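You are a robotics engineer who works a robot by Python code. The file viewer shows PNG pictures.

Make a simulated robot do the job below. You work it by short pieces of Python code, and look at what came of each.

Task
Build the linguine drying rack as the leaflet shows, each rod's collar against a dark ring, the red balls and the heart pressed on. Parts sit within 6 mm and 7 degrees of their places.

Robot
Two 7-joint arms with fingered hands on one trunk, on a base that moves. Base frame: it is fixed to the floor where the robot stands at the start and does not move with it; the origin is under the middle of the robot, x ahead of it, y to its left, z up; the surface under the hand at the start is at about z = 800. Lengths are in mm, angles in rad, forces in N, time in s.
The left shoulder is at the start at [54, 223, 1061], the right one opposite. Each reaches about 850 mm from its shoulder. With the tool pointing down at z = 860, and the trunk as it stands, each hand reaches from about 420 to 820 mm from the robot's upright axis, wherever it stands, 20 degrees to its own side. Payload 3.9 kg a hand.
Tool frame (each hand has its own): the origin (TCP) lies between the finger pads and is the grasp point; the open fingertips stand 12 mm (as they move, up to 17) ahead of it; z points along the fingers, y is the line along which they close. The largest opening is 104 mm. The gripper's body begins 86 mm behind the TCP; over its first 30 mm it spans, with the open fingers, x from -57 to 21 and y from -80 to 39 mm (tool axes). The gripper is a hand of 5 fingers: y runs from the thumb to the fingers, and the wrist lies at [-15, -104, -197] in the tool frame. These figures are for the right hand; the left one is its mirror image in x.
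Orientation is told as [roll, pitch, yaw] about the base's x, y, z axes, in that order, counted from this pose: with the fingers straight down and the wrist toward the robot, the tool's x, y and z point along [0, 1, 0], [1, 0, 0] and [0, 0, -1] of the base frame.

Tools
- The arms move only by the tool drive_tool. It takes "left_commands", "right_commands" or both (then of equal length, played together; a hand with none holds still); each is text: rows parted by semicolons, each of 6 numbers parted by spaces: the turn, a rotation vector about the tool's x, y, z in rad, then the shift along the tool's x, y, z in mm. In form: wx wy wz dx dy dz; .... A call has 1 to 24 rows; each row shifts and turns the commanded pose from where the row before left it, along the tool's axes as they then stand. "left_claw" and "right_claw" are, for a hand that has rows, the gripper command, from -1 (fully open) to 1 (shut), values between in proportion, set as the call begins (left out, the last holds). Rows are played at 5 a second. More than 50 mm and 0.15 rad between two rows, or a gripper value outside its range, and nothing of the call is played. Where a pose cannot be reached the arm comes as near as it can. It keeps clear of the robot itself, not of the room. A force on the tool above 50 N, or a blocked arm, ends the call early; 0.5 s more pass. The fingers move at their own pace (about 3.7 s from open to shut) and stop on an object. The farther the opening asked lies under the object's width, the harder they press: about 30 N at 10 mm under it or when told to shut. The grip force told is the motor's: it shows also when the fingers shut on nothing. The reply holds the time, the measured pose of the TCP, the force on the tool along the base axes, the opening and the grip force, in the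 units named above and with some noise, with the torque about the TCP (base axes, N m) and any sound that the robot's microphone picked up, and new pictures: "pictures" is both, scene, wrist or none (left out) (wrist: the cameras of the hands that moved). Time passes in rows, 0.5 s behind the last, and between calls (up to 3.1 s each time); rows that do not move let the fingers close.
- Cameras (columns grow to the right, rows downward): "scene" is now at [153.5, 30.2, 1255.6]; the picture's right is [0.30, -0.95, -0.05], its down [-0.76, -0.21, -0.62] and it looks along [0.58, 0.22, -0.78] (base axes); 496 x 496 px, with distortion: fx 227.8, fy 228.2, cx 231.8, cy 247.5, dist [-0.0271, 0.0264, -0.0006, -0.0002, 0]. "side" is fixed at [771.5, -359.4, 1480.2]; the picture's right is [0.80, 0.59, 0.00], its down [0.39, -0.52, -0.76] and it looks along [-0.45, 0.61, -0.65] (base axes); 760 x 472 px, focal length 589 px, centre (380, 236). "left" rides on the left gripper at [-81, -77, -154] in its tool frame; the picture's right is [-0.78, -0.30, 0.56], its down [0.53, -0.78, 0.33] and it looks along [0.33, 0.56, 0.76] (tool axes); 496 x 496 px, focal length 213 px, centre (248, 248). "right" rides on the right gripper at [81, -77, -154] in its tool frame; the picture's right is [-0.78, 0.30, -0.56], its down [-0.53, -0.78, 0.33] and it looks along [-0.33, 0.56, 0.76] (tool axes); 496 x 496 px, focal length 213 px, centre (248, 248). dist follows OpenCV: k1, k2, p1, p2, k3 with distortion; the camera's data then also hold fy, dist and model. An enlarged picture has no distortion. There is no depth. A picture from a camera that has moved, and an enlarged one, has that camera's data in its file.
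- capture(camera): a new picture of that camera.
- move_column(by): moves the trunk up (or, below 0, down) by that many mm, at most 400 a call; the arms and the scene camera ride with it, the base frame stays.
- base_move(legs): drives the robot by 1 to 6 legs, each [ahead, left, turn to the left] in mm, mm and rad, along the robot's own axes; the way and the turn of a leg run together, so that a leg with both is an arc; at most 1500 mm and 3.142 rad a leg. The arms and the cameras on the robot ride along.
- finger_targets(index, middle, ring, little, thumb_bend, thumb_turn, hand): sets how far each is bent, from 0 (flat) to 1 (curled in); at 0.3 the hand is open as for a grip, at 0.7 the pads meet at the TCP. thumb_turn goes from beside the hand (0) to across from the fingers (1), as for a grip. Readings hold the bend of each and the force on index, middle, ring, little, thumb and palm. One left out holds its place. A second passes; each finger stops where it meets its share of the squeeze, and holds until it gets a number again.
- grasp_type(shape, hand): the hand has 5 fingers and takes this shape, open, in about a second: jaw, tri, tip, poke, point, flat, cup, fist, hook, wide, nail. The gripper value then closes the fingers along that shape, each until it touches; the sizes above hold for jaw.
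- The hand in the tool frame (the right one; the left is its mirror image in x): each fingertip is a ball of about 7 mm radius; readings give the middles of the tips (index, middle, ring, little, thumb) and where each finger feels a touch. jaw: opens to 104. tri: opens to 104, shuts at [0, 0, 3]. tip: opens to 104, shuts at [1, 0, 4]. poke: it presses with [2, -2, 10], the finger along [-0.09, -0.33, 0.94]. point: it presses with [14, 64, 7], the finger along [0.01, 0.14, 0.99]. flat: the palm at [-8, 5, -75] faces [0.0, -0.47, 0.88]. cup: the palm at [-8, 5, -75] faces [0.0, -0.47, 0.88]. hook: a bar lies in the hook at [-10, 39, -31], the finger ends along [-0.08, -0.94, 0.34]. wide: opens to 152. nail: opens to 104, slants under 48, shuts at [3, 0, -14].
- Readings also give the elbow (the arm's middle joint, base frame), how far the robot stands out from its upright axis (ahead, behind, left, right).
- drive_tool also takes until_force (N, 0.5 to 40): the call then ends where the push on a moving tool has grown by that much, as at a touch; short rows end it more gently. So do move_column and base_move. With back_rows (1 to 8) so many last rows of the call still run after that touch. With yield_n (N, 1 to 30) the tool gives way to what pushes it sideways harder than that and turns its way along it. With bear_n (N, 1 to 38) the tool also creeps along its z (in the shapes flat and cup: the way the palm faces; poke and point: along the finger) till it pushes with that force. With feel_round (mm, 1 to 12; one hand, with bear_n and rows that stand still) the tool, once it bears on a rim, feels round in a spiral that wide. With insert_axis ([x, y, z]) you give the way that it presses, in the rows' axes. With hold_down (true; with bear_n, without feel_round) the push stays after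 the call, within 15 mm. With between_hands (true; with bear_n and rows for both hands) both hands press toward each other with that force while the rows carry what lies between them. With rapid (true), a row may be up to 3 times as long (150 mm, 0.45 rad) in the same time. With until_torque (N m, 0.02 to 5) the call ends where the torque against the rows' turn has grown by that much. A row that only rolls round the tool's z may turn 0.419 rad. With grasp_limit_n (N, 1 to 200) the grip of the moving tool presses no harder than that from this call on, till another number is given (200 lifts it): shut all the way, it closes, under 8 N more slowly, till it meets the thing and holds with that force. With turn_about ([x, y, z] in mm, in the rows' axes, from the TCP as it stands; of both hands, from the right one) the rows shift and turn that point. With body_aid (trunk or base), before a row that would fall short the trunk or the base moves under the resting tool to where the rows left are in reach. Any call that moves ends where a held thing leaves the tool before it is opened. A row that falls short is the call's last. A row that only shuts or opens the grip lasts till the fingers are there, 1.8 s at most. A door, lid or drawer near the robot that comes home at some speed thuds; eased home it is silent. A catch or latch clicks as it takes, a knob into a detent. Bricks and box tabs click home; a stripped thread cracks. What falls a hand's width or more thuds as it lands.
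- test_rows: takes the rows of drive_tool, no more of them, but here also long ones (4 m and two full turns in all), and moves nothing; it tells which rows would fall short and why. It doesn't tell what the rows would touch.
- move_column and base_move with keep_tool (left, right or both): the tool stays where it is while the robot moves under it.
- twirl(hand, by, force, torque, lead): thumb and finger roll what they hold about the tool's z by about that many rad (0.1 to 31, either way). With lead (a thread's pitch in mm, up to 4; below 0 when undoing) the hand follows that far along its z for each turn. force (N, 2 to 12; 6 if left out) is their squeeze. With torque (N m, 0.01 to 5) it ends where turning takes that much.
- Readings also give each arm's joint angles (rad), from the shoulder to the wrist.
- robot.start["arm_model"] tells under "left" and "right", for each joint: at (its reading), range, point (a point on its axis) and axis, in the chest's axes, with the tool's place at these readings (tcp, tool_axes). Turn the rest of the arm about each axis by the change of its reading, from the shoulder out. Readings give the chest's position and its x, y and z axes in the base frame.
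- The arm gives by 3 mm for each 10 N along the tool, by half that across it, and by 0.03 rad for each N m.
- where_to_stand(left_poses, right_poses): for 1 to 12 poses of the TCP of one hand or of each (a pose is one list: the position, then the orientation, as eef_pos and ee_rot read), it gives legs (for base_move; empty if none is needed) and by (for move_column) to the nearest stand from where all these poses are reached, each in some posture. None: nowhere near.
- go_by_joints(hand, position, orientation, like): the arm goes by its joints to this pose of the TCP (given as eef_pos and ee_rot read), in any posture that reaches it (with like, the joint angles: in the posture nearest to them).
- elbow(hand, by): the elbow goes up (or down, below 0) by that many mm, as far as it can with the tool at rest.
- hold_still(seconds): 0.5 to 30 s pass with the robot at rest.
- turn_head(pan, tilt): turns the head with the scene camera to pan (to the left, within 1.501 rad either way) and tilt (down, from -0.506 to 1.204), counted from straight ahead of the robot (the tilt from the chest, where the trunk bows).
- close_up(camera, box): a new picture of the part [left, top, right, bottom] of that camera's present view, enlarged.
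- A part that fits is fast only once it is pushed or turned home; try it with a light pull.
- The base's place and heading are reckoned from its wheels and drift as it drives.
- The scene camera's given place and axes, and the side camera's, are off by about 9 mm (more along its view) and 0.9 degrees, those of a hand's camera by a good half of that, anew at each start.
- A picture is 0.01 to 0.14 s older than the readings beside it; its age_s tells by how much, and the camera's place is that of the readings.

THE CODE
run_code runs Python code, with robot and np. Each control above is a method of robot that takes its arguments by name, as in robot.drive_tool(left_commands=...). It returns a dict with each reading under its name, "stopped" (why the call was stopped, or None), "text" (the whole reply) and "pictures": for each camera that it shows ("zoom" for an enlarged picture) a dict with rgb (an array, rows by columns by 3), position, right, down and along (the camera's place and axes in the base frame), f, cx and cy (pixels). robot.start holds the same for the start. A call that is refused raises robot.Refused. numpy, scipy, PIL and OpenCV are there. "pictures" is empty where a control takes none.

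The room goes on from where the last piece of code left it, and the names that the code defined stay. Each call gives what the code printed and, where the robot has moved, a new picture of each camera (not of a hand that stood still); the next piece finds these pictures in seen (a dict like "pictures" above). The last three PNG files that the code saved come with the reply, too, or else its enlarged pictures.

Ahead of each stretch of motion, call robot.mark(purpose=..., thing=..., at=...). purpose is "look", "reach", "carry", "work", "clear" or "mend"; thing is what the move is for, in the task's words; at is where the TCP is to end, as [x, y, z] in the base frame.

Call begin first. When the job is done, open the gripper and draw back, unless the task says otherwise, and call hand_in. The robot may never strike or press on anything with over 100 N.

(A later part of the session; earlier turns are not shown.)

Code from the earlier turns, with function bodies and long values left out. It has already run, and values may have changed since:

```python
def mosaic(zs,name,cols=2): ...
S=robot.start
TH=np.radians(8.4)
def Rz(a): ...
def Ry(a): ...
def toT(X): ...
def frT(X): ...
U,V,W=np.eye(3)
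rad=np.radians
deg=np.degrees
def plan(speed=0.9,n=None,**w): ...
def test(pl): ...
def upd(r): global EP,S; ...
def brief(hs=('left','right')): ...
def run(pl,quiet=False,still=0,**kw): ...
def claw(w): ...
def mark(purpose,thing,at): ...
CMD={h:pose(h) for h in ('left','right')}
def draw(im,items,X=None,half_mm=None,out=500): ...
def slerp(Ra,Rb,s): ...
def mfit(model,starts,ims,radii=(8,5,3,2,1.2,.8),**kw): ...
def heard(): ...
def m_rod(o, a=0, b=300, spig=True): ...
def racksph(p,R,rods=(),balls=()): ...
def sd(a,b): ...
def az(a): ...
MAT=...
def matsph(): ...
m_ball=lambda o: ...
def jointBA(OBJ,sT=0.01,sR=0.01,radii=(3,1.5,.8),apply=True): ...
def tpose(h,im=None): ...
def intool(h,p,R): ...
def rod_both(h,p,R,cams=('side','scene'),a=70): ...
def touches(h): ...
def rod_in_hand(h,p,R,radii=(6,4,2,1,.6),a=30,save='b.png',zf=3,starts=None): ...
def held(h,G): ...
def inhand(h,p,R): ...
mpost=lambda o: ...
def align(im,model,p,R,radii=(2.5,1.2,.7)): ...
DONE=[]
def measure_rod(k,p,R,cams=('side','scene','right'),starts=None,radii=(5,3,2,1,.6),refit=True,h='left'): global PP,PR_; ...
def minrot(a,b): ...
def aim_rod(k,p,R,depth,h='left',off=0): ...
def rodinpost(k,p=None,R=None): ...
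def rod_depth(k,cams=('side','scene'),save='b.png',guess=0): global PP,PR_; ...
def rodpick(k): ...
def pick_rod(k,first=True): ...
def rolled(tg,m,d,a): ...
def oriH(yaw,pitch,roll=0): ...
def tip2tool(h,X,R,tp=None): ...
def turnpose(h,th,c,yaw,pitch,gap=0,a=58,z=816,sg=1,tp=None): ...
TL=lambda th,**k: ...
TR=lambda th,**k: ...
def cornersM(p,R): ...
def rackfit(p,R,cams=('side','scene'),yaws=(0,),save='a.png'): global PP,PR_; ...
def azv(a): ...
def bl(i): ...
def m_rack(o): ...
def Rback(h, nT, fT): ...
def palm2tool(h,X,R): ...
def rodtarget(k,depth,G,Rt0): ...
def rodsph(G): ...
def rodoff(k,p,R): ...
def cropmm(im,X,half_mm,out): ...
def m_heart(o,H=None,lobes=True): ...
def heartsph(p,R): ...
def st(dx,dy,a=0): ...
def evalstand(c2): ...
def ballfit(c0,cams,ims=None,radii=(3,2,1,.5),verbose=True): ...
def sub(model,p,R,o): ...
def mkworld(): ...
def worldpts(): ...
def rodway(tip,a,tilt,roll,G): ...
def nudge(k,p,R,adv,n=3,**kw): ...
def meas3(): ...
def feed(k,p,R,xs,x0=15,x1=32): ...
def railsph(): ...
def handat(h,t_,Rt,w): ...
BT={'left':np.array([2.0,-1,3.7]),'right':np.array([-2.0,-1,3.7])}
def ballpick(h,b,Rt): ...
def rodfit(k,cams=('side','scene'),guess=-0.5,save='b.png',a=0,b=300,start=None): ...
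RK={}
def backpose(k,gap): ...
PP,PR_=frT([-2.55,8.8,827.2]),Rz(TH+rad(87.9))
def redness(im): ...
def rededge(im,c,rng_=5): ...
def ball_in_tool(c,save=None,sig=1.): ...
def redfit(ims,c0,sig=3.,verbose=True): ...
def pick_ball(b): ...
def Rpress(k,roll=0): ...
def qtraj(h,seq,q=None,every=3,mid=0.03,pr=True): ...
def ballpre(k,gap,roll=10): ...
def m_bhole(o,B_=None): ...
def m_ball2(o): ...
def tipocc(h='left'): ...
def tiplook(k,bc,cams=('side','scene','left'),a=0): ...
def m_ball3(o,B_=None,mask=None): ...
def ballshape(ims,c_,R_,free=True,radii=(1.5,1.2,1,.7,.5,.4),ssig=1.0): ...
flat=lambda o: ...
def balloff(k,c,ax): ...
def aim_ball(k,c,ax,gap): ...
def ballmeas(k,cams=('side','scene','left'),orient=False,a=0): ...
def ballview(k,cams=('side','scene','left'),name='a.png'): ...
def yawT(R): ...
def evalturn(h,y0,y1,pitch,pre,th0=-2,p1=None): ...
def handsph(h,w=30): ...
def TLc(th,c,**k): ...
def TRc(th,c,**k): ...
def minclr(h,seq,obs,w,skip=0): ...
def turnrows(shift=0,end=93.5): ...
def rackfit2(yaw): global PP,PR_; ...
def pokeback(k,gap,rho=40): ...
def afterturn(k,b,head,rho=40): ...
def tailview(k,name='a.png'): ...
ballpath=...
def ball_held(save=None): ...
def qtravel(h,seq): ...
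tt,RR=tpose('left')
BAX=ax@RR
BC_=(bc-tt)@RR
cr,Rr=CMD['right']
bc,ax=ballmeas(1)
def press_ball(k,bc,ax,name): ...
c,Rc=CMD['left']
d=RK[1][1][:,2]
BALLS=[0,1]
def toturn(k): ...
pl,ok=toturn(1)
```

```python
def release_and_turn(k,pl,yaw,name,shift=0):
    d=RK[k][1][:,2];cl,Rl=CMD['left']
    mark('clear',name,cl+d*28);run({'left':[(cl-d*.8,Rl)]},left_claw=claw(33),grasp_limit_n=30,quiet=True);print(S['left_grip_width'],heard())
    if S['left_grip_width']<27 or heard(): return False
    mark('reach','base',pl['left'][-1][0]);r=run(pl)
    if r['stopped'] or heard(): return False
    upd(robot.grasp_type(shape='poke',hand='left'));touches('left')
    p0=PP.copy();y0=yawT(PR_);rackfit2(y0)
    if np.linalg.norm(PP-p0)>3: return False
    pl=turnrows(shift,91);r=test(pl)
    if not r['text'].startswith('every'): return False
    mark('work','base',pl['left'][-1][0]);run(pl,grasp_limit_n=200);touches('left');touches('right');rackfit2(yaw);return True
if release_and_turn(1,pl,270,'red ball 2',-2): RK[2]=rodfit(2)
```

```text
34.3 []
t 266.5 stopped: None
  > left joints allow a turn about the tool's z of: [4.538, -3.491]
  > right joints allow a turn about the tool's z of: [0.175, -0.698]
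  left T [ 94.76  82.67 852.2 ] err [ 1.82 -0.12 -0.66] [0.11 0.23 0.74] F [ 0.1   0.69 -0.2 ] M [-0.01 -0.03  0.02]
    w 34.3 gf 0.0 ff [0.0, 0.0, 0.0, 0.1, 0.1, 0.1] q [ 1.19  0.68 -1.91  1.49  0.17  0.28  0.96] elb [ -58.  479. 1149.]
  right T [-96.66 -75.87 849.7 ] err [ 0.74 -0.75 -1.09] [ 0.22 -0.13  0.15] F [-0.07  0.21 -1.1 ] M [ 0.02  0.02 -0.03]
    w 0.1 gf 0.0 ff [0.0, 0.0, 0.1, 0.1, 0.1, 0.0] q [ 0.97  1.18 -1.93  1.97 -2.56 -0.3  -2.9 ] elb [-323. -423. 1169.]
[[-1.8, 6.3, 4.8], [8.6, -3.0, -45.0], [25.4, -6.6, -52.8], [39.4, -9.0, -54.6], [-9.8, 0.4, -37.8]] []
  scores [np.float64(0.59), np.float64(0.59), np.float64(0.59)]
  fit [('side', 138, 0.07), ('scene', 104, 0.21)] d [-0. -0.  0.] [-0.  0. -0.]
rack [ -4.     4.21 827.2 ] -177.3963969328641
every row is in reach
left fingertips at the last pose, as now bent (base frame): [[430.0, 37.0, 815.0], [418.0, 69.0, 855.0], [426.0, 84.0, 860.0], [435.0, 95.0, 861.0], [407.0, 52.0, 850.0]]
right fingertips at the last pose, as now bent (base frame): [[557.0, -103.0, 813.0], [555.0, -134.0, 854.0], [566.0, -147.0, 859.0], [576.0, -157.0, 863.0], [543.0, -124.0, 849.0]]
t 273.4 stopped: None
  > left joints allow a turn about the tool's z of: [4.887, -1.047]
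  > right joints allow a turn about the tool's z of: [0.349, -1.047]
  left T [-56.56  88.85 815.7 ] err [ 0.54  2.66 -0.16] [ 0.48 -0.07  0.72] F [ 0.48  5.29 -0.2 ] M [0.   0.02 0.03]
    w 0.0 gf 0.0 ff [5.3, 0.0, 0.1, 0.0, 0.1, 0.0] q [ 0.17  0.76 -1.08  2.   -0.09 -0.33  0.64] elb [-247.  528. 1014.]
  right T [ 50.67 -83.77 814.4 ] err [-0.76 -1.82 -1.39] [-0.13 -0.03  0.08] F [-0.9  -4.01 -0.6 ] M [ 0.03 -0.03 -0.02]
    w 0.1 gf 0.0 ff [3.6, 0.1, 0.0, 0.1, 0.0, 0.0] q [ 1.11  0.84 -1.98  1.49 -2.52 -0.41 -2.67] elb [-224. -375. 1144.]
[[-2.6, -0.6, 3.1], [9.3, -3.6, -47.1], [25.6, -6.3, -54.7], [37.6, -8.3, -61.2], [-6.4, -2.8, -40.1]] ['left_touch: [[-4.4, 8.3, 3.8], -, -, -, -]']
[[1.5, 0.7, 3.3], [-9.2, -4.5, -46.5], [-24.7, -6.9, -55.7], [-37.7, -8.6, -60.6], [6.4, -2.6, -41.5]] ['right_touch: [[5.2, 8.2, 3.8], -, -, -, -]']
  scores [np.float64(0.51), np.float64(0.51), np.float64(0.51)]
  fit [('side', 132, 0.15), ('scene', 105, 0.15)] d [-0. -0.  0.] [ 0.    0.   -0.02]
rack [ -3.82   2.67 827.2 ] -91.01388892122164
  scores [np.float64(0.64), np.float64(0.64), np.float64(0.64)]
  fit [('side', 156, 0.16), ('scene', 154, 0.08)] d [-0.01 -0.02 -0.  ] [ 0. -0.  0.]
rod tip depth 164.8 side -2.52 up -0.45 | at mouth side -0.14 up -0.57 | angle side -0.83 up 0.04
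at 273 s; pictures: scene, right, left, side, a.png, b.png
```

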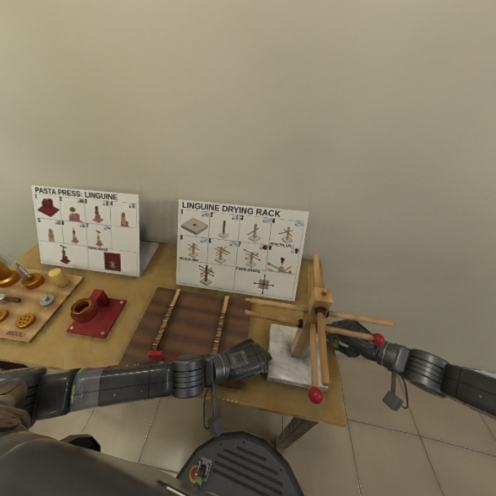

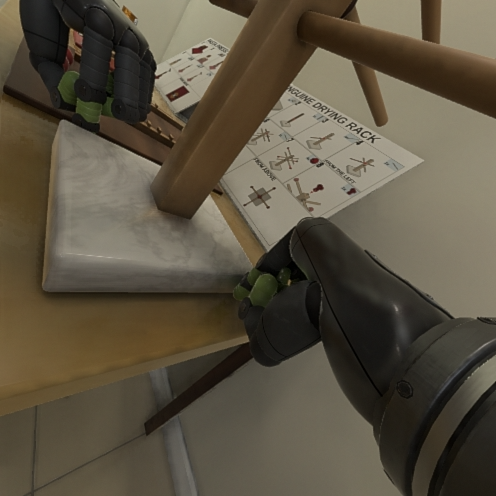

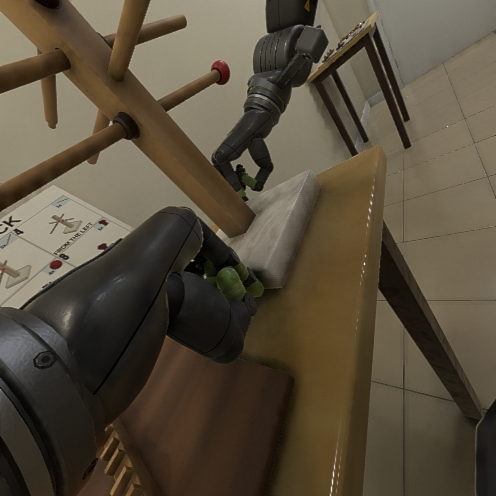

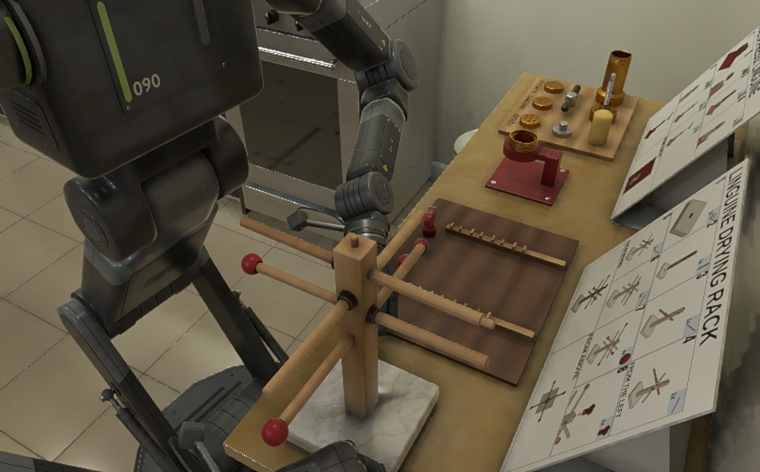

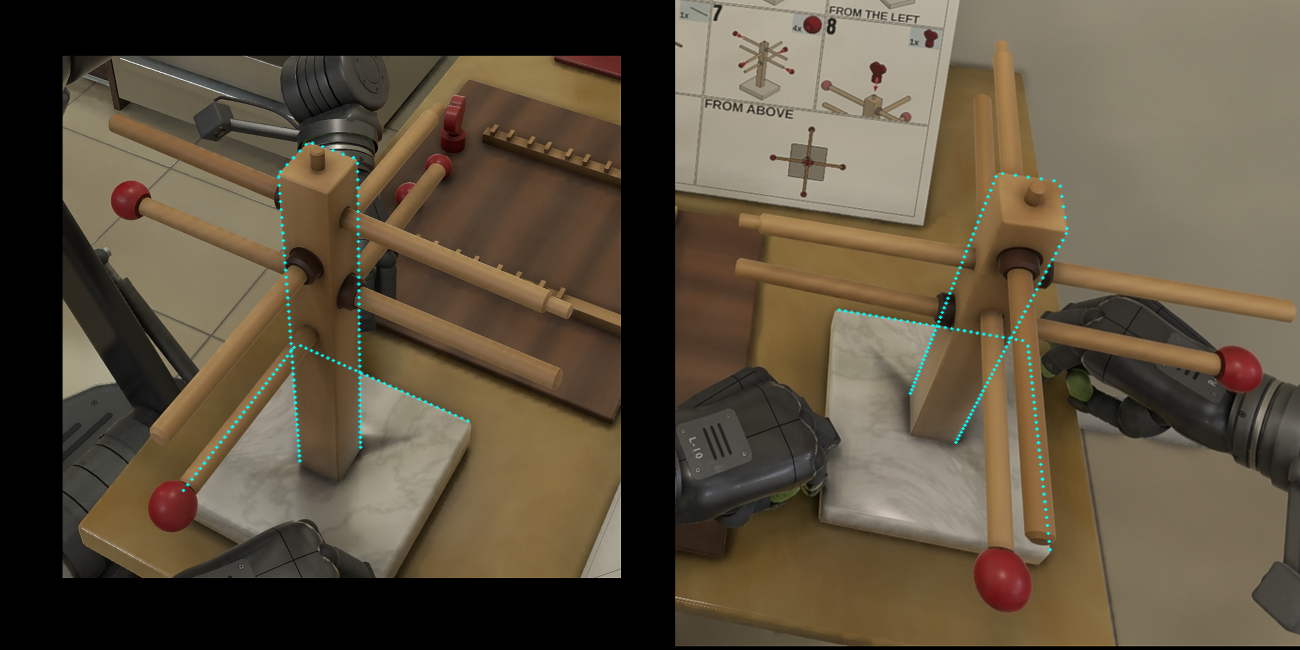

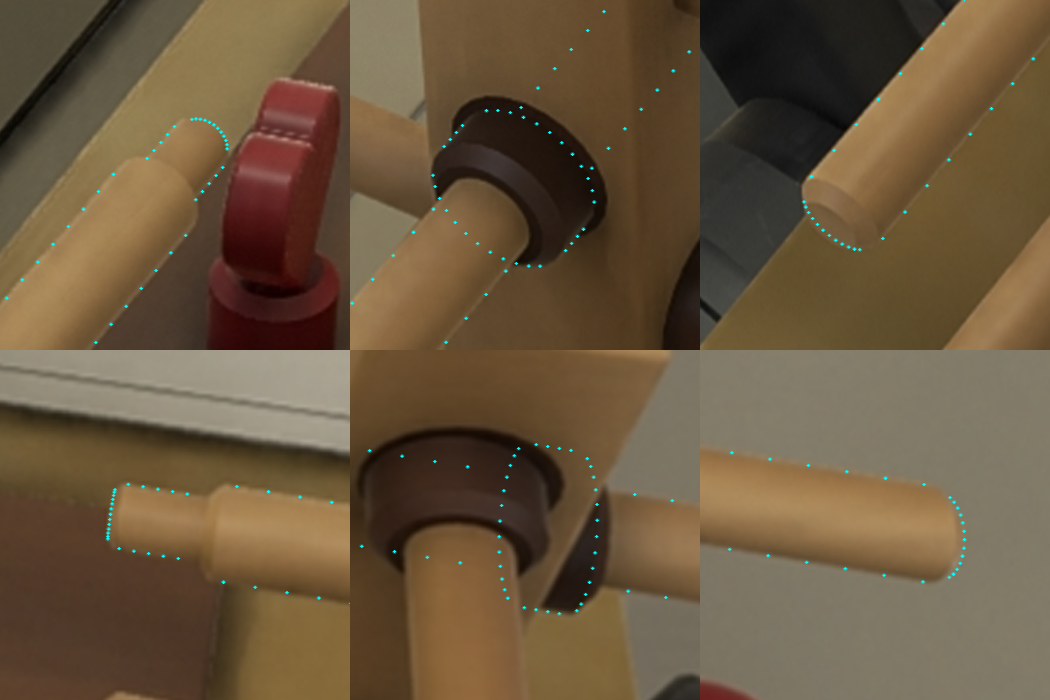

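```python
def afterturn(k,b,head,rho=40):
    cl,Rl=CMD['left'];cr,Rr=CMD['right'];t_,Rt=ballpick('left',b,oriH(head,0));pb=pokeback(k,12,rho);pb=(pb[0]+[0,0,1.7],pb[1])
    wl=[(cl+Rz(TH)@[0,12,14],Rl),(frT([-62,145,862]),slerp(Rl,Rt,.15)),(frT([-68,min(200+(toT(t_)[1]-210)*.4,245),882]),slerp(Rl,Rt,.6))]
    wr=[(cr+Rz(TH)@[0,-14,10],Rr),(frT([45,-165,865]),slerp(Rr,pb[1],.2)),(frT([25,-210,toT(pb[0])[2]-60]),slerp(Rr,pb[1],.7)),(frT(toT(pb[0])+[4,-25,-3]),slerp(Rr,pb[1],.97)),pb]
    return wl,wr,(t_+[0,0,26],Rt)
obs=np.vstack([racksph(PP,PR_,DONE,BALLS),matsph()]);oth=racksph(PP,PR_,[0,1,3],BALLS)
for rho in (30,45):
    wl,wr,hov=afterturn(2,'b3',-55,rho);pr_=plan(right=wr);print(rho,len(pr_['right']),qtraj('right',pr_['right'],pr=False),sd(handat('right',*pokeback(2,-1,rho),0),oth));minclr('right',pr_['right'],obs,0)
minclr('left',plan(left=wl)['left'],obs,0);print(sd(handat('left',*wl[-1],104),obs));qtraj('left',plan(left=wl+[hov])['left'])
for roll in (10,25,40,55): print(roll,sd(handat('left',*ballpre(2,-16,roll),24),oth))
```

```text
30 15 (array([ 0.82,  1.14, -1.72,  1.66, -2.1 , -1.24, -1.79]), np.float64(0.17156761282064947), np.float64(0.2909634259234748), np.float64(0.0001363949228495943)) 13.023220666573096
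right rack [29, 45, 47, 47, 53, 57, 58, 50, 46, 43, 39, 40, 32, 15, 3] marble 5
45 15 (array([ 0.79,  1.01, -1.68,  1.47, -2.19, -1.47, -1.85]), np.float64(0.19391963417964309), np.float64(0.2842080167432144), np.float64(0.0002441201143031691)) 24.13786338310124
right rack [29, 45, 46, 46, 51, 54, 56, 49, 45, 43, 39, 40, 32, 15, 3] marble 5
left rack [60, 39, 37, 47, 46, 46] marble 0
31.0495266242691
    0 [ 0.19  0.81 -1.09  2.05 -0.06 -0.32  0.65] e0 elb [-243.  539. 1023.] wr [-137.  264.  954.]
    3 [ 0.34  1.16 -1.15  2.3   0.21 -0.44  0.65] e0 elb [-230.  607. 1121.] wr [-136.  333. 1033.]
    6 [ 0.48  1.32 -1.27  2.32  0.52 -0.57  0.48] e0 elb [-233.  627. 1170.] wr [-128.  369. 1050.]
    7 [ 0.47  1.32 -1.27  2.3   0.53 -0.59  0.47] e0 elb [-233.  626. 1169.] wr [-127.  370. 1045.]
10 21.515851888118725
25 32.74562334330717
40 34.48458177632917
55 28.698992728228376
at 273 s; pictures: none, as the robot has not moved
```

```python
def go_ball(k,b,head,rho,name):
    wl,wr,hov=afterturn(k,b,head,rho)
    r=test({'left':wl+[hov,hov],'right':wr})
    if not r['text'].startswith('every'): return False
    mark('clear','base',wl[-1][0]);r=run(plan(left=wl,right=wr[:2]),quiet=True)
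    if r['stopped'] or heard(): brief();return False
    mark('reach',name,hov[0]-[0,0,26]);upd(robot.grasp_type(shape='jaw',hand='left'))
    r=run(plan(left=[(hov[0]+[0,0,18],hov[1]),hov],right=wr[2:]),left_claw=claw(33),grasp_limit_n=30);touches('left')
    return not r['stopped'] and not heard() and S['left_grip_width']<37
BT['left']=np.array([1.8,0.1,4.1])
def ballpaths(k,rolls):
    c,Rc=CMD['left'];res=[]
    for roll in rolls:
        tg=ballpre(k,13,roll)
        for v1 in (215,240,270):
            for hd,pt,ln in ((None,0,0),(-60,25,0),(-50,20,20),(-35,15,20)):
                w_=ballpath(tg);R1=w_[1][1] if hd is None else oriH(hd,pt)@Ry(rad(-ln))
                w_[1]=(frT([-55,v1,900]),R1);w_[2]=(w_[2][0]-Rz(TH)@V*15,slerp(R1,tg[1],.8));w_[0]=(c+[0,0,20],Rc)
                pl=plan(left=w_,speed=.8);tr,mm_,em,q=qtravel('left',pl['left']);res.append((tr,mm_,em,roll,v1,hd,pt,ln,len(pl['left']),q.round(2),pl))
    res.sort(key=lambda a:a[0]+a[2]-min(a[1],.3))
    for r_ in res[:4]: print('%.2f m%.2f e%.0f'%r_[:3],*r_[3:10])
    return res[0][-1]
ok=go_ball(2,'b3',-55,42,'red ball 3') and pick_ball('b3')
if ok:
    MAT.pop('b3',None);obs=np.vstack([racksph(PP,PR_,DONE,BALLS),matsph()]);BT2=ball_held('a.png')
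    pl=ballpaths(2,(20,30));minclr('left',pl['left'],obs,15,1);test(pl)
```

```text
every row is in reach
left fingertips at the last pose, as now bent (base frame): [[373.0, 227.0, 846.0], [378.0, 238.0, 896.0], [388.0, 251.0, 904.0], [396.0, 260.0, 910.0], [368.0, 227.0, 890.0]]
right fingertips at the last pose, as now bent (base frame): [[512.0, -198.0, 1037.0], [511.0, -242.0, 1012.0], [519.0, -246.0, 996.0], [525.0, -250.0, 983.0], [503.0, -239.0, 1025.0]]
t 279.7 stopped: None
  > left joints allow a turn about the tool's z of: [4.363, -2.094]
  > right joints allow a turn about the tool's z of: [1.92, -1.047]
  left T [-81.9  273.93 848.  ] err [-2.08 -2.48 -0.16] [-0.04  0.25  0.48] F [ 0.59 -0.09  0.6 ] M [ 0.03 -0.05  0.03]
    w 34.1 gf 0.1 ff [0.0, 0.0, 0.0, 0.0, 0.0, 0.0] q [ 0.42  1.31 -1.23  2.31  0.52 -0.61  0.48] elb [-232.  626. 1165.]
  right T [  -8.36 -168.66 1035.  ] err [-0.28 -0.74 -0.1 ] [-0.   -0.27  0.15] F [ 0.55 -0.38 -0.3 ] M [ 0.01 -0.01 -0.01]
    w 0.1 gf 0.0 ff [0.1, 0.0, 0.0, 0.1, 0.0, 0.0] q [ 0.96  1.01 -1.94  1.49 -2.08 -1.52 -1.88] elb [-281. -403. 1140.]
[[-5.9, 22.9, 4.0], [11.0, 23.8, 3.9], [27.4, 24.4, -0.2], [42.3, 26.8, -11.8], [0.1, -24.1, 3.3]] []
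  red [('left', 46, -0.02)] d [-2.35 -0.96 -0.98]
  in tool [ 3.98 -0.41 31.72] by pose [ 6.44  0.17 30.73]
  red [('left', 35, -0.26)] d [-1.63 -0.13 -0.75]
  in tool [2.38 0.25 4.24] by pose [3.79 1.08 3.48]
[-0.4, 1.0, -0.3] [0.1, 0.1, 0.1, 0.0, 0.0, 0.1]
t 283.0 stopped: None
  > left joints allow a turn about the tool's z of: [4.363, -2.269]
  left T [-81.04 277.04 820.4 ] err [-3.18 -1.23 -0.02] [0.03 0.16 0.48] F [-0.36 -0.35 -0.8 ] M [ 0.03  0.04 -0.02]
    w 19.1 gf 6.3 ff [2.6, 2.6, 0.1, 0.1, 4.8, 0.0] q [ 0.38  1.26 -1.24  2.23  0.47 -0.56  0.48] elb [-234.  620. 1147.]
[[-5.4, 14.8, 4.0], [10.8, 17.2, 4.4], [26.1, 10.6, -0.4], [43.2, 13.0, -12.3], [-0.4, -17.0, 2.8]] ['left_touch: [[-3.8, 11.0, 3.0], [8.2, 12.4, 2.2], -, -, [-0.5, -10.9, 2.1]]']
  red [('left', 32, -0.23)] d [ 0.12  0.94 -0.15]
  in tool [ 2.06 -0.73  2.27] by pose [ 1.41 -0.03  2.12]
  red [('left', 39, -0.17)] d [0.24 0.53 0.08]
  in tool [2.7  0.01 3.72] by pose [2.2 0.3 3.8]
2.55 m0.19 e0 20 215 -60 25 0 20 [ 0.04  1.07 -0.73  2.03  0.67  0.5   1.4 ]
2.56 m0.19 e0 30 215 -60 25 0 20 [ 0.06  1.03 -0.74  1.96  0.56  0.62  1.36]
2.59 m0.18 e0 20 215 -35 15 20 18 [-0.05  1.01 -0.6   2.03  0.5   0.46  1.54]
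2.69 m0.19 e0 20 240 -35 15 20 18 [-0.07  0.99 -0.57  2.03  0.44  0.44  1.59]
left rack [20, 39, 44, 49, 55, 52, 51, 51, 52, 51, 53, 56, 60, 59, 58, 57, 54, 46, 23, 12] marble 132
every row is in reach
left fingertips at the last pose, as now bent (base frame): [[483.0, 142.0, 1050.0], [490.0, 143.0, 1035.0], [490.0, 147.0, 1018.0], [496.0, 160.0, 1004.0], [455.0, 140.0, 1034.0]]
at 283 s; pictures: scene, right, left, side, b.png, a.png
```

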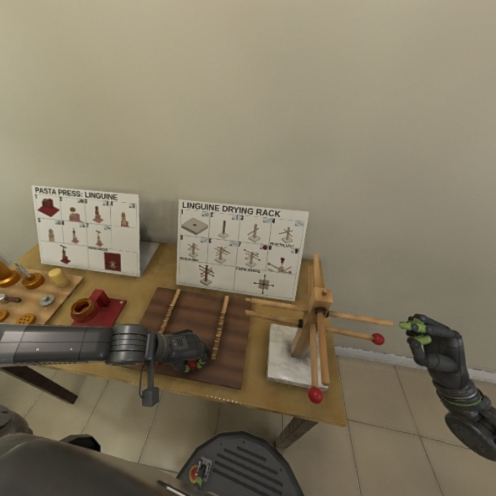

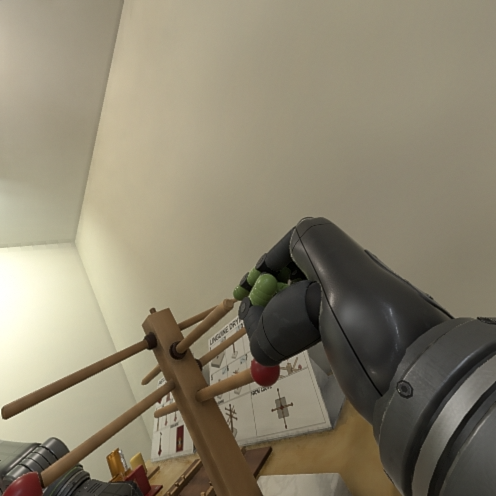

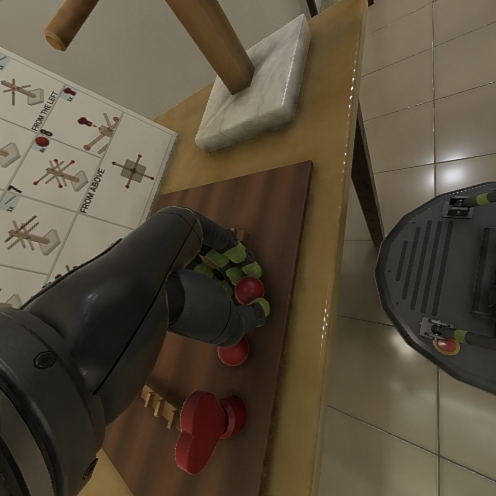

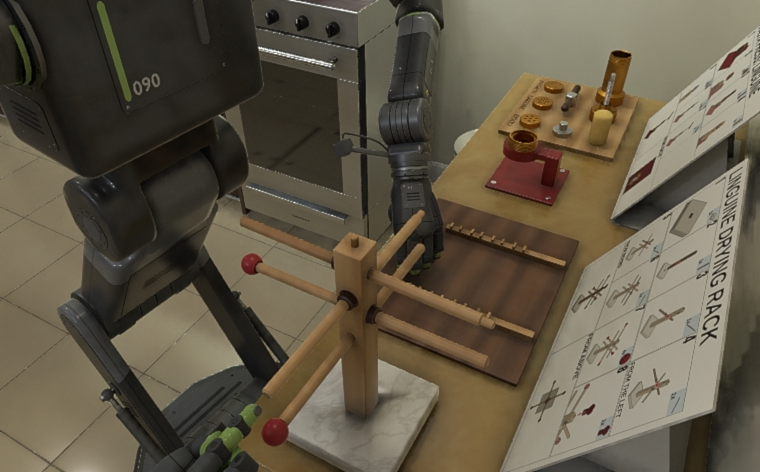

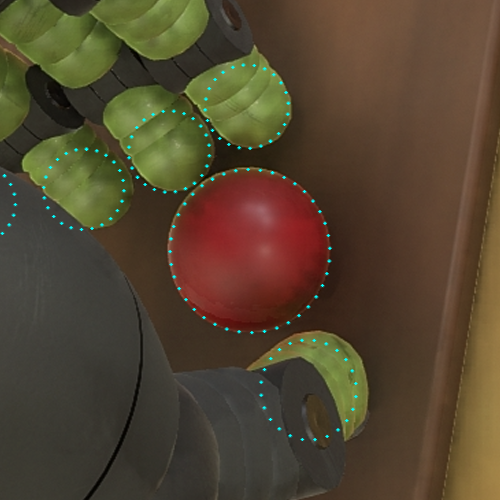

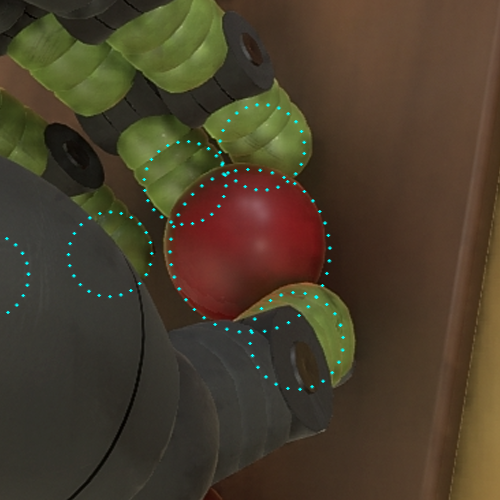

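```python
def carry_ball(k,pl,name,roll=20):
    global BC_,BAX
    e,beh=tailview(k,'b.png');d=RK[k][1][:,2];cr,Rr=CMD['right']
    mark('carry',name,ballpre(k,-12,roll)[0])
    run({'left':pl['left'][:1]},quiet=True);touches('left');a=ball_held();print(S['left_finger forces'])
    if np.linalg.norm(a-BT2)>2.2 or S['left_finger forces'][4]<3.5: return None,None
    pl={'left':pl['left'][1:]};n_=len(pl['left'])
    pl['right']=[CMD['right']]*(n_-6)+plan(right=[(cr-e+d*(beh-11.5),Rr)],n=6)['right']
    run(pl);touches('left');BC_=ball_held();BAX=W*1.0
    tailview(k,'b.png');return ballmeas(k,orient=True)
bc,ax=carry_ball(2,pl,'red ball 3')
```

```text
finger centre: behind 22.4 side -0.3 up 0.7
[[-5.4, 14.8, 4.0], [10.8, 17.2, 4.4], [26.1, 10.6, -0.4], [43.2, 13.0, -12.3], [-1.1, -15.8, 3.0]] ['left_touch: [[-3.6, 11.5, 4.2], [8.7, 13.4, 3.4], -, -, [0.4, -11.1, 2.2]]']
  red [('left', 45, -0.11)] d [ 0.06  0.91 -0.16]
  in tool [2.77 0.2  3.96] by pose [2.2 0.9 3.8]
[3.2, 2.9, 0.0, 0.0, 5.6, 0.0]
t 288.1 stopped: None
  > left joints allow a turn about the tool's z of: [5.76, -3.665]
  > right joints allow a turn about the tool's z of: [1.92, -1.222]
  left T [   2.03  178.95 1039.  ] err [ 0.78  0.8  -0.31] [ 0.16 -0.    0.33] F [ 0.55  0.32 -0.7 ] M [-0.01  0.01  0.01]
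    w 16.0 gf 7.2 ff [3.7, 3.0, 0.0, 0.0, 6.3, 0.0] q [-0.04  1.03 -0.62  2.05  0.56  0.45  1.48] elb [-281.  595. 1076.]
  right T [  -7.26 -159.12 1033.2 ] err [ 0.17 -2.08 -1.22] [ 0.05 -0.37  0.27] F [0.04 0.3  0.2 ] M [ 0.01 -0.01  0.  ]
    w 0.1 gf 0.0 ff [0.1, 0.1, 0.0, 0.0, 0.0, 0.1] q [ 0.95  1.   -1.93  1.5  -2.08 -1.51 -1.9 ] elb [-281. -401. 1138.]
[[-5.4, 14.8, 4.0], [10.8, 17.2, 4.4], [27.0, 9.9, -0.3], [42.7, 11.9, -12.3], [-1.1, -17.3, 2.7]] ['left_touch: [[-4.1, 10.7, 4.2], [8.3, 12.8, 4.0], -, -, [0.4, -10.9, 3.7]]']
  red [('left', 22, -0.2)] d [-0.1  -0.03 -0.39]
  in tool [ 2.53 -0.08  3.83] by pose [2.2  0.15 3.8 ]
finger centre: behind 10.3 side 0.1 up -1.3
  fit [('side', 58, 0.12), ('scene', 57, 0.08)] d [ 0.47 -1.05 -0.72] [-0.    0.01 -0.  ]
  shifts [[0.0, -0.1, 0.1], [-0.1, 0.0, 0.1], [-0.5, 0.0, -0.2]] [[0.0, -0.1, 0.0], [-0.1, -0.0, 0.1], [-0.3, 0.0, 0.2]]
  fit [('side', 87, 0.07), ('scene', 34, 0.45)] d [-0.21 -0.21  0.43] [-1.18 -1.43 -0.  ]
  in tool [4.01 0.95 4.45] [-1.43  1.18]
ball mouth gap 14.0  side(+u) -0.80 up -2.10 | axis side 0.8 up 1.6
at 288 s; pictures: scene, right, left, side, b.png, a.png
```

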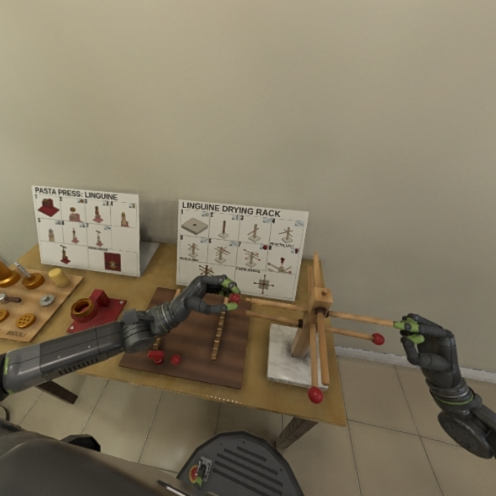

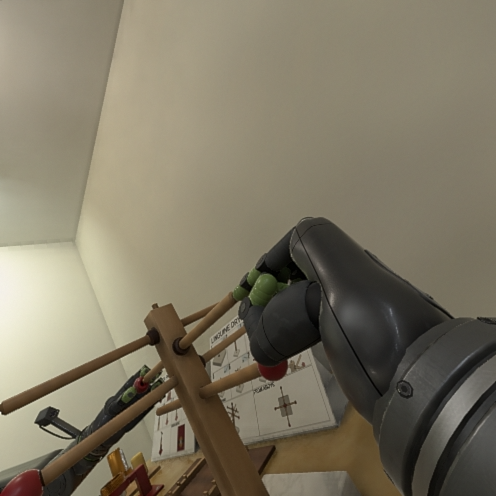

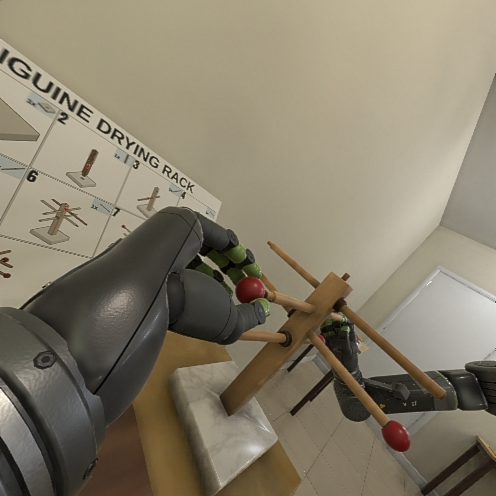

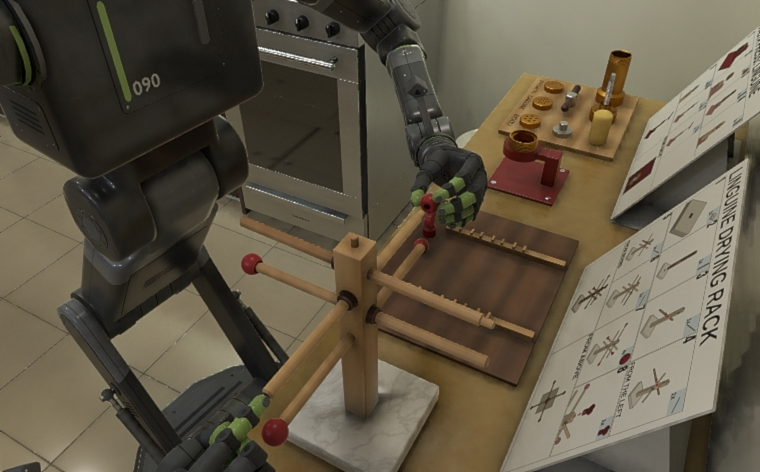

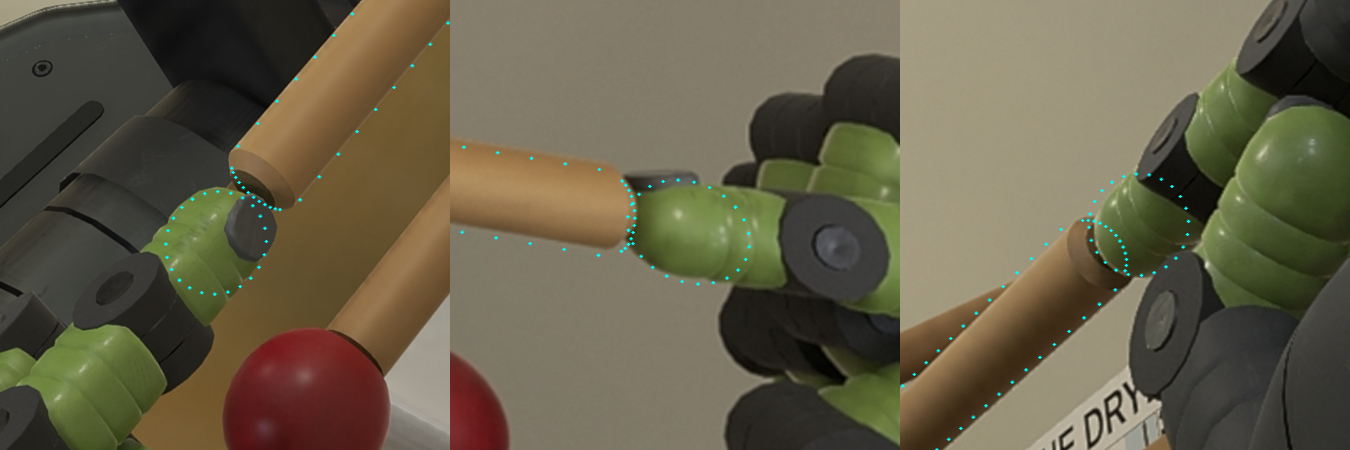

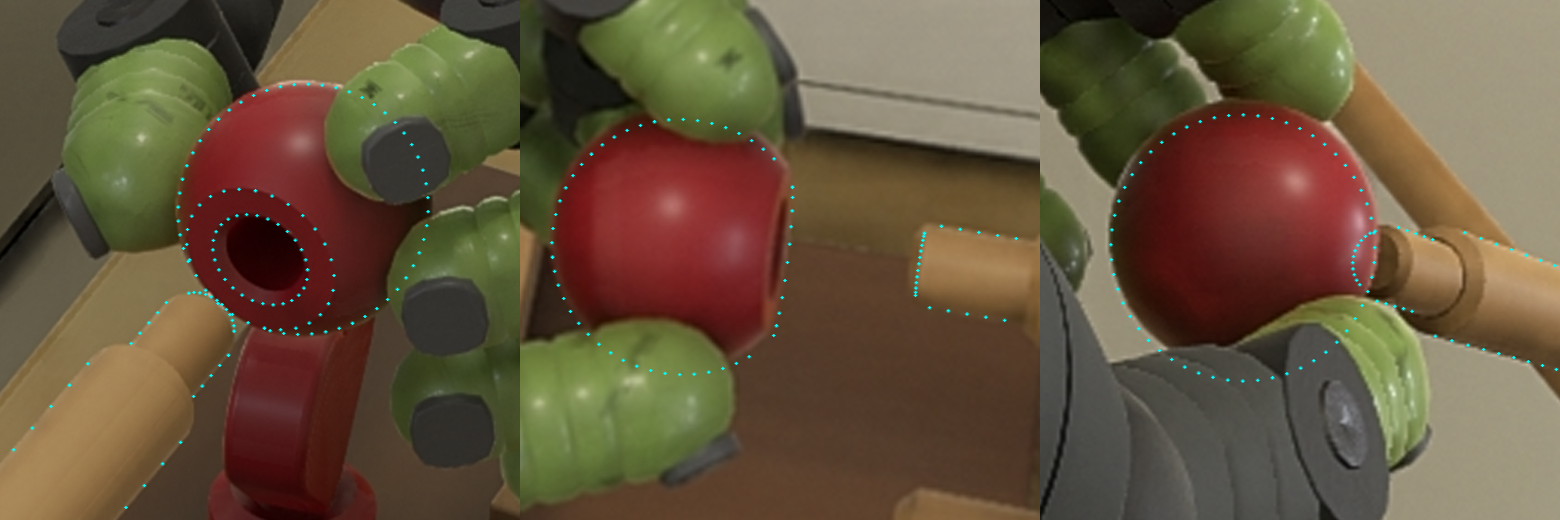

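```python
def ballmeas(k,cams=('side','scene','left'),orient=False,a=0):
    tt,RR=tpose('left');c=tt+RR@BC_;Rb=RR@minrot(W,BAX)
    p,R,ims=tiplook(k,c,cams,a);RK[k]=(p,R)
    ft=np.array(S['left_fingertips']);th=np.array([np.r_[tt+RR@(ft[4]+o_),r_] for o_,r_ in (((0,0,0),8),((0,-2,-8),8.5),((0,-4,-16),9.5),((0,-7,-26),10))])
    for im in ims: im['occ']=np.vstack([im['occ'],th])
    sg=(5,5,5)+((.1,.1) if orient else (.01,.01))+(1e-4,)
    c1=redfit(ims,c,verbose=False)
    c,Rb=mfit(m_ball3,[(c1+np.array(o_),Rb) for o_ in ((0,0,0),(1,0,1),(-1,0,1),(0,0,-1))],ims,radii=(2,1.5,1,.6,.4),sig=sg)
    print('  in tool',(c-tt)@RR,deg(Rb[:,2]@RR)[:2]);balloff(k,c,Rb[:,2])
    mosaic([draw(im,[(m_ball3,c,Rb),(lambda o:m_rod(o,0,80),p,R)],c+Rb[:,2]*10,26,520) for im in ims],'a.png',3)
    return c,Rb[:,2]
bc,ax=ballmeas(2,orient=True)
tt,RR=tpose('left');BAX=ax@RR
d=RK[2][1][:,2];cr,Rr=CMD['right']
run(plan(left=[aim_ball(2,bc,ax,4)],right=[(cr+d*3.2+[0,0,.6],Rr)],n=4))
tailview(2,'b.png');bc,ax=ballmeas(2)
```

```text
fit [('side', 56, 0.13), ('scene', 58, 0.09)] d [-0.05  0.09  0.74] [-0.01 -0.   -0.  ]
  shifts [[-0.2, -0.4, -0.3], [-0.1, 0.0, 0.1], [-0.5, 0.0, -0.1]] [[0.0, -0.1, 0.0], [-0.1, -0.0, 0.1], [-0.3, 0.0, 0.2]]
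  scores [np.float64(0.51), np.float64(0.51), np.float64(0.51), np.float64(0.5)]
  fit [('side', 87, 0.1), ('scene', 32, 0.1), ('left', 32, 0.22)] d [-0.01  0.02 -0.  ] [ 0.12  0.01 -0.  ]
  in tool [3.61 1.68 4.36] [-1.71  0.08]
ball mouth gap 13.4  side(+u) -0.41 up -1.40 | axis side -0.3 up 1.5
t 290.1 stopped: None
  > left joints allow a turn about the tool's z of: [6.283, -3.491]
  > right joints allow a turn about the tool's z of: [1.92, -1.222]
  left T [   1.3   168.55 1042.  ] err [ 0.01 -0.13  0.96] [-0.1   0.17  0.41] F [ 0.54  0.22 -0.1 ] M [ 0.04 -0.01 -0.02]
    w 16.0 gf 7.3 ff [3.7, 3.0, 0.1, 0.0, 6.3, 0.0] q [-0.04  1.   -0.61  2.07  0.57  0.39  1.45] elb [-281.  593. 1071.]
  right T [  -8.88 -157.06 1034.6 ] err [-1.55 -3.22 -0.43] [-0.01 -0.4   0.18] F [ 0.27 -2.97  0.7 ] M [-0.03  0.02  0.  ]
    w 0.1 gf 0.0 ff [2.9, 0.0, 0.0, 0.0, 0.0, 0.1] q [ 0.95  1.   -1.93  1.51 -2.08 -1.5  -1.91] elb [-281. -401. 1138.]
finger centre: behind 7.9 side 0.0 up -1.7
  fit [('side', 58, 0.1), ('scene', 52, 0.09)] d [-1.01  0.19 -0.71] [-0.02 -0.13  0.  ]
  shifts [[0.0, -0.1, 0.0], [-0.0, 0.0, 0.0], [0.6, -0.0, 1.7]] [[0.0, -0.0, 0.0], [-0.0, -0.0, 0.0], [-0.2, 0.0, 0.2]]
  scores [np.float64(0.46), np.float64(0.46), np.float64(0.46), np.float64(0.45)]
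  fit [('side', 79, 0.13), ('scene', 28, 0.34), ('left', 33, 0.13)] d [-0.02 -0.12 -0.15] [-0.1   0.31 -0.  ]
  in tool [ 4.72 -0.2   3.8 ] [-1.27  0.26]
ball mouth gap 3.4  side(+u) 1.46 up 0.89 | axis side 0.3 up 0.1
at 290 s; pictures: scene, left, side, b.png, a.png
```

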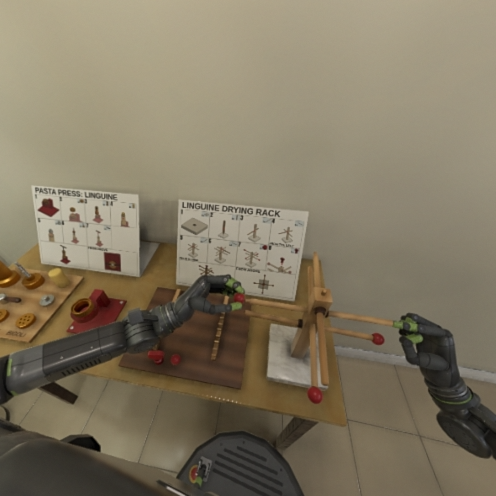

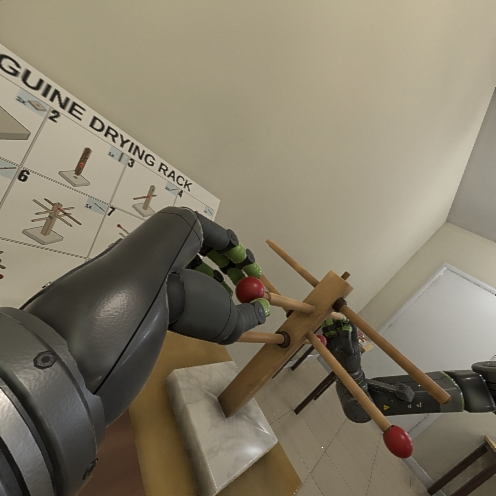

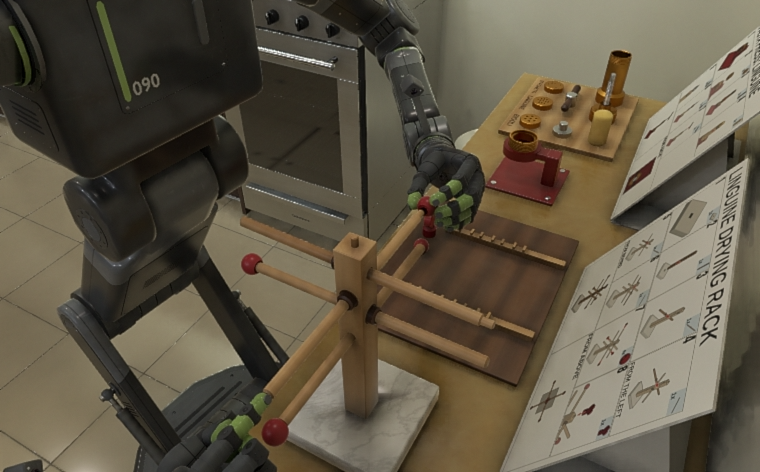

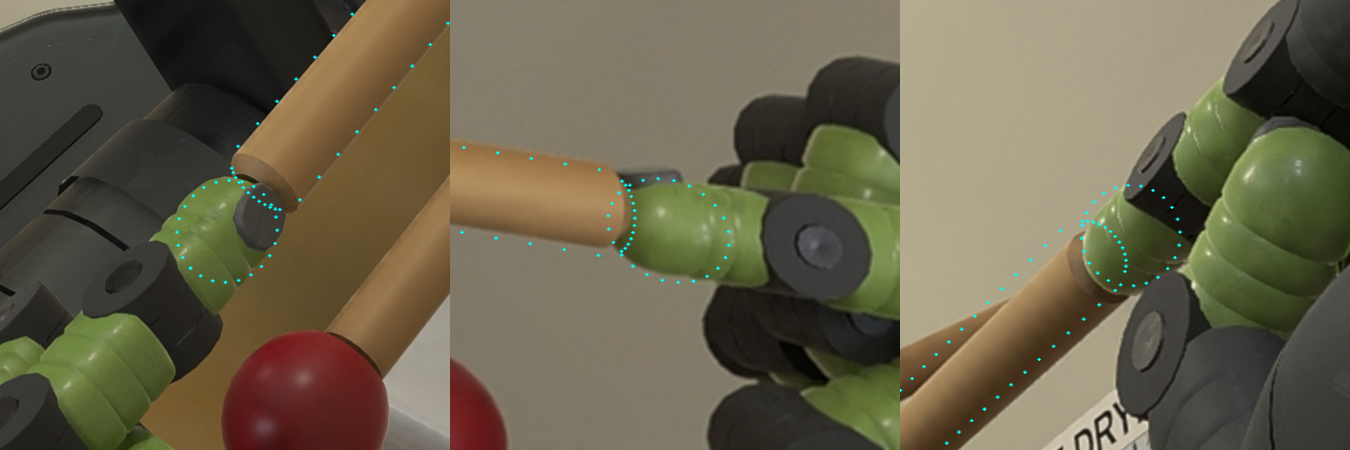

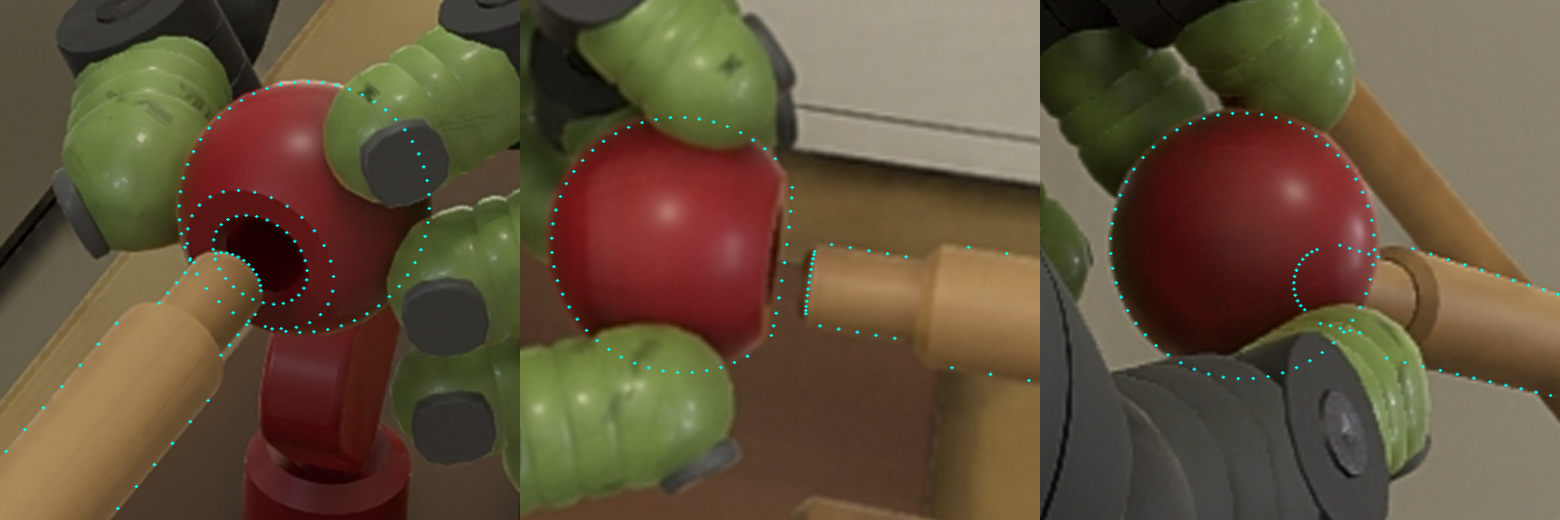

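```python
def press_ball(k,bc,ax,name,xs=(2,4,6,7.5,8.7,9.7)):
    d=RK[k][1][:,2];mark('work',name,aim_ball(k,bc,ax,-12)[0])
    r=run({'left':[aim_ball(k,bc,-d,g) for g in (2.8,1,-.7,-2.4,-4.2,-6)]},until_force=2.5,quiet=True)
    print(S['stopped'],np.array(S['left_force'])@Rz(TH),np.array(S['right_force'])@Rz(TH),S['right_finger forces'])
    if r['stopped'] or np.array(S['left_force'])@d>1.6: ballview(k);return False
    c,Rc=CMD['left']
    r=run({'left':[(c-d*x,Rc) for x in xs]},until_force=5);touches('left');print(np.array(S['right_force'])@Rz(TH),S['right_finger forces']);touches('right')
    ballview(k);return 'heard: snap' in S['text']
ok=press_ball(2,bc,ax,'red ball 3');print(ok)
```

```text
None [ 0.1  -0.01  0.1 ] [ 1.13 -3.3   1.  ] [3.0, 0.1, 0.0, 0.1, 0.0, 0.0]
t 293.6 stopped: None
  > left joints allow a turn about the tool's z of: [6.283, -3.491]
  > heard: snap
  left T [  -2.12  151.56 1039.8 ] err [-1.42  1.94 -0.35] [-0.27  0.24  0.58] F [-0.69  3.54 -0.2 ] M [-0.   -0.01 -0.01]
    w 16.9 gf 7.5 ff [3.1, 4.2, 0.0, 0.1, 6.9, 0.1] q [-0.03  0.95 -0.63  2.08  0.56  0.34  1.42] elb [-281.  581. 1056.]
[[-5.4, 14.8, 4.0], [10.8, 17.2, 4.4], [27.0, 9.9, -0.3], [42.7, 11.9, -12.3], [0.1, -16.0, 3.6]] ['left_touch: [[-3.3, 11.7, 4.1], [8.7, 12.6, 3.0], -, -, [0.8, -11.0, 2.3]]']
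[-0.69 -3.33  0.1 ] [3.7, 0.0, 0.0, 0.1, 0.0, 0.0]
[[1.3, 0.7, 3.1], [-9.2, -4.5, -46.5], [-24.7, -6.9, -55.7], [-37.7, -8.6, -60.6], [6.4, -2.6, -41.5]] ['right_touch: [[1.2, 0.8, 8.3], -, -, -, -]']
True
at 294 s; pictures: scene, left, side, a.png
```

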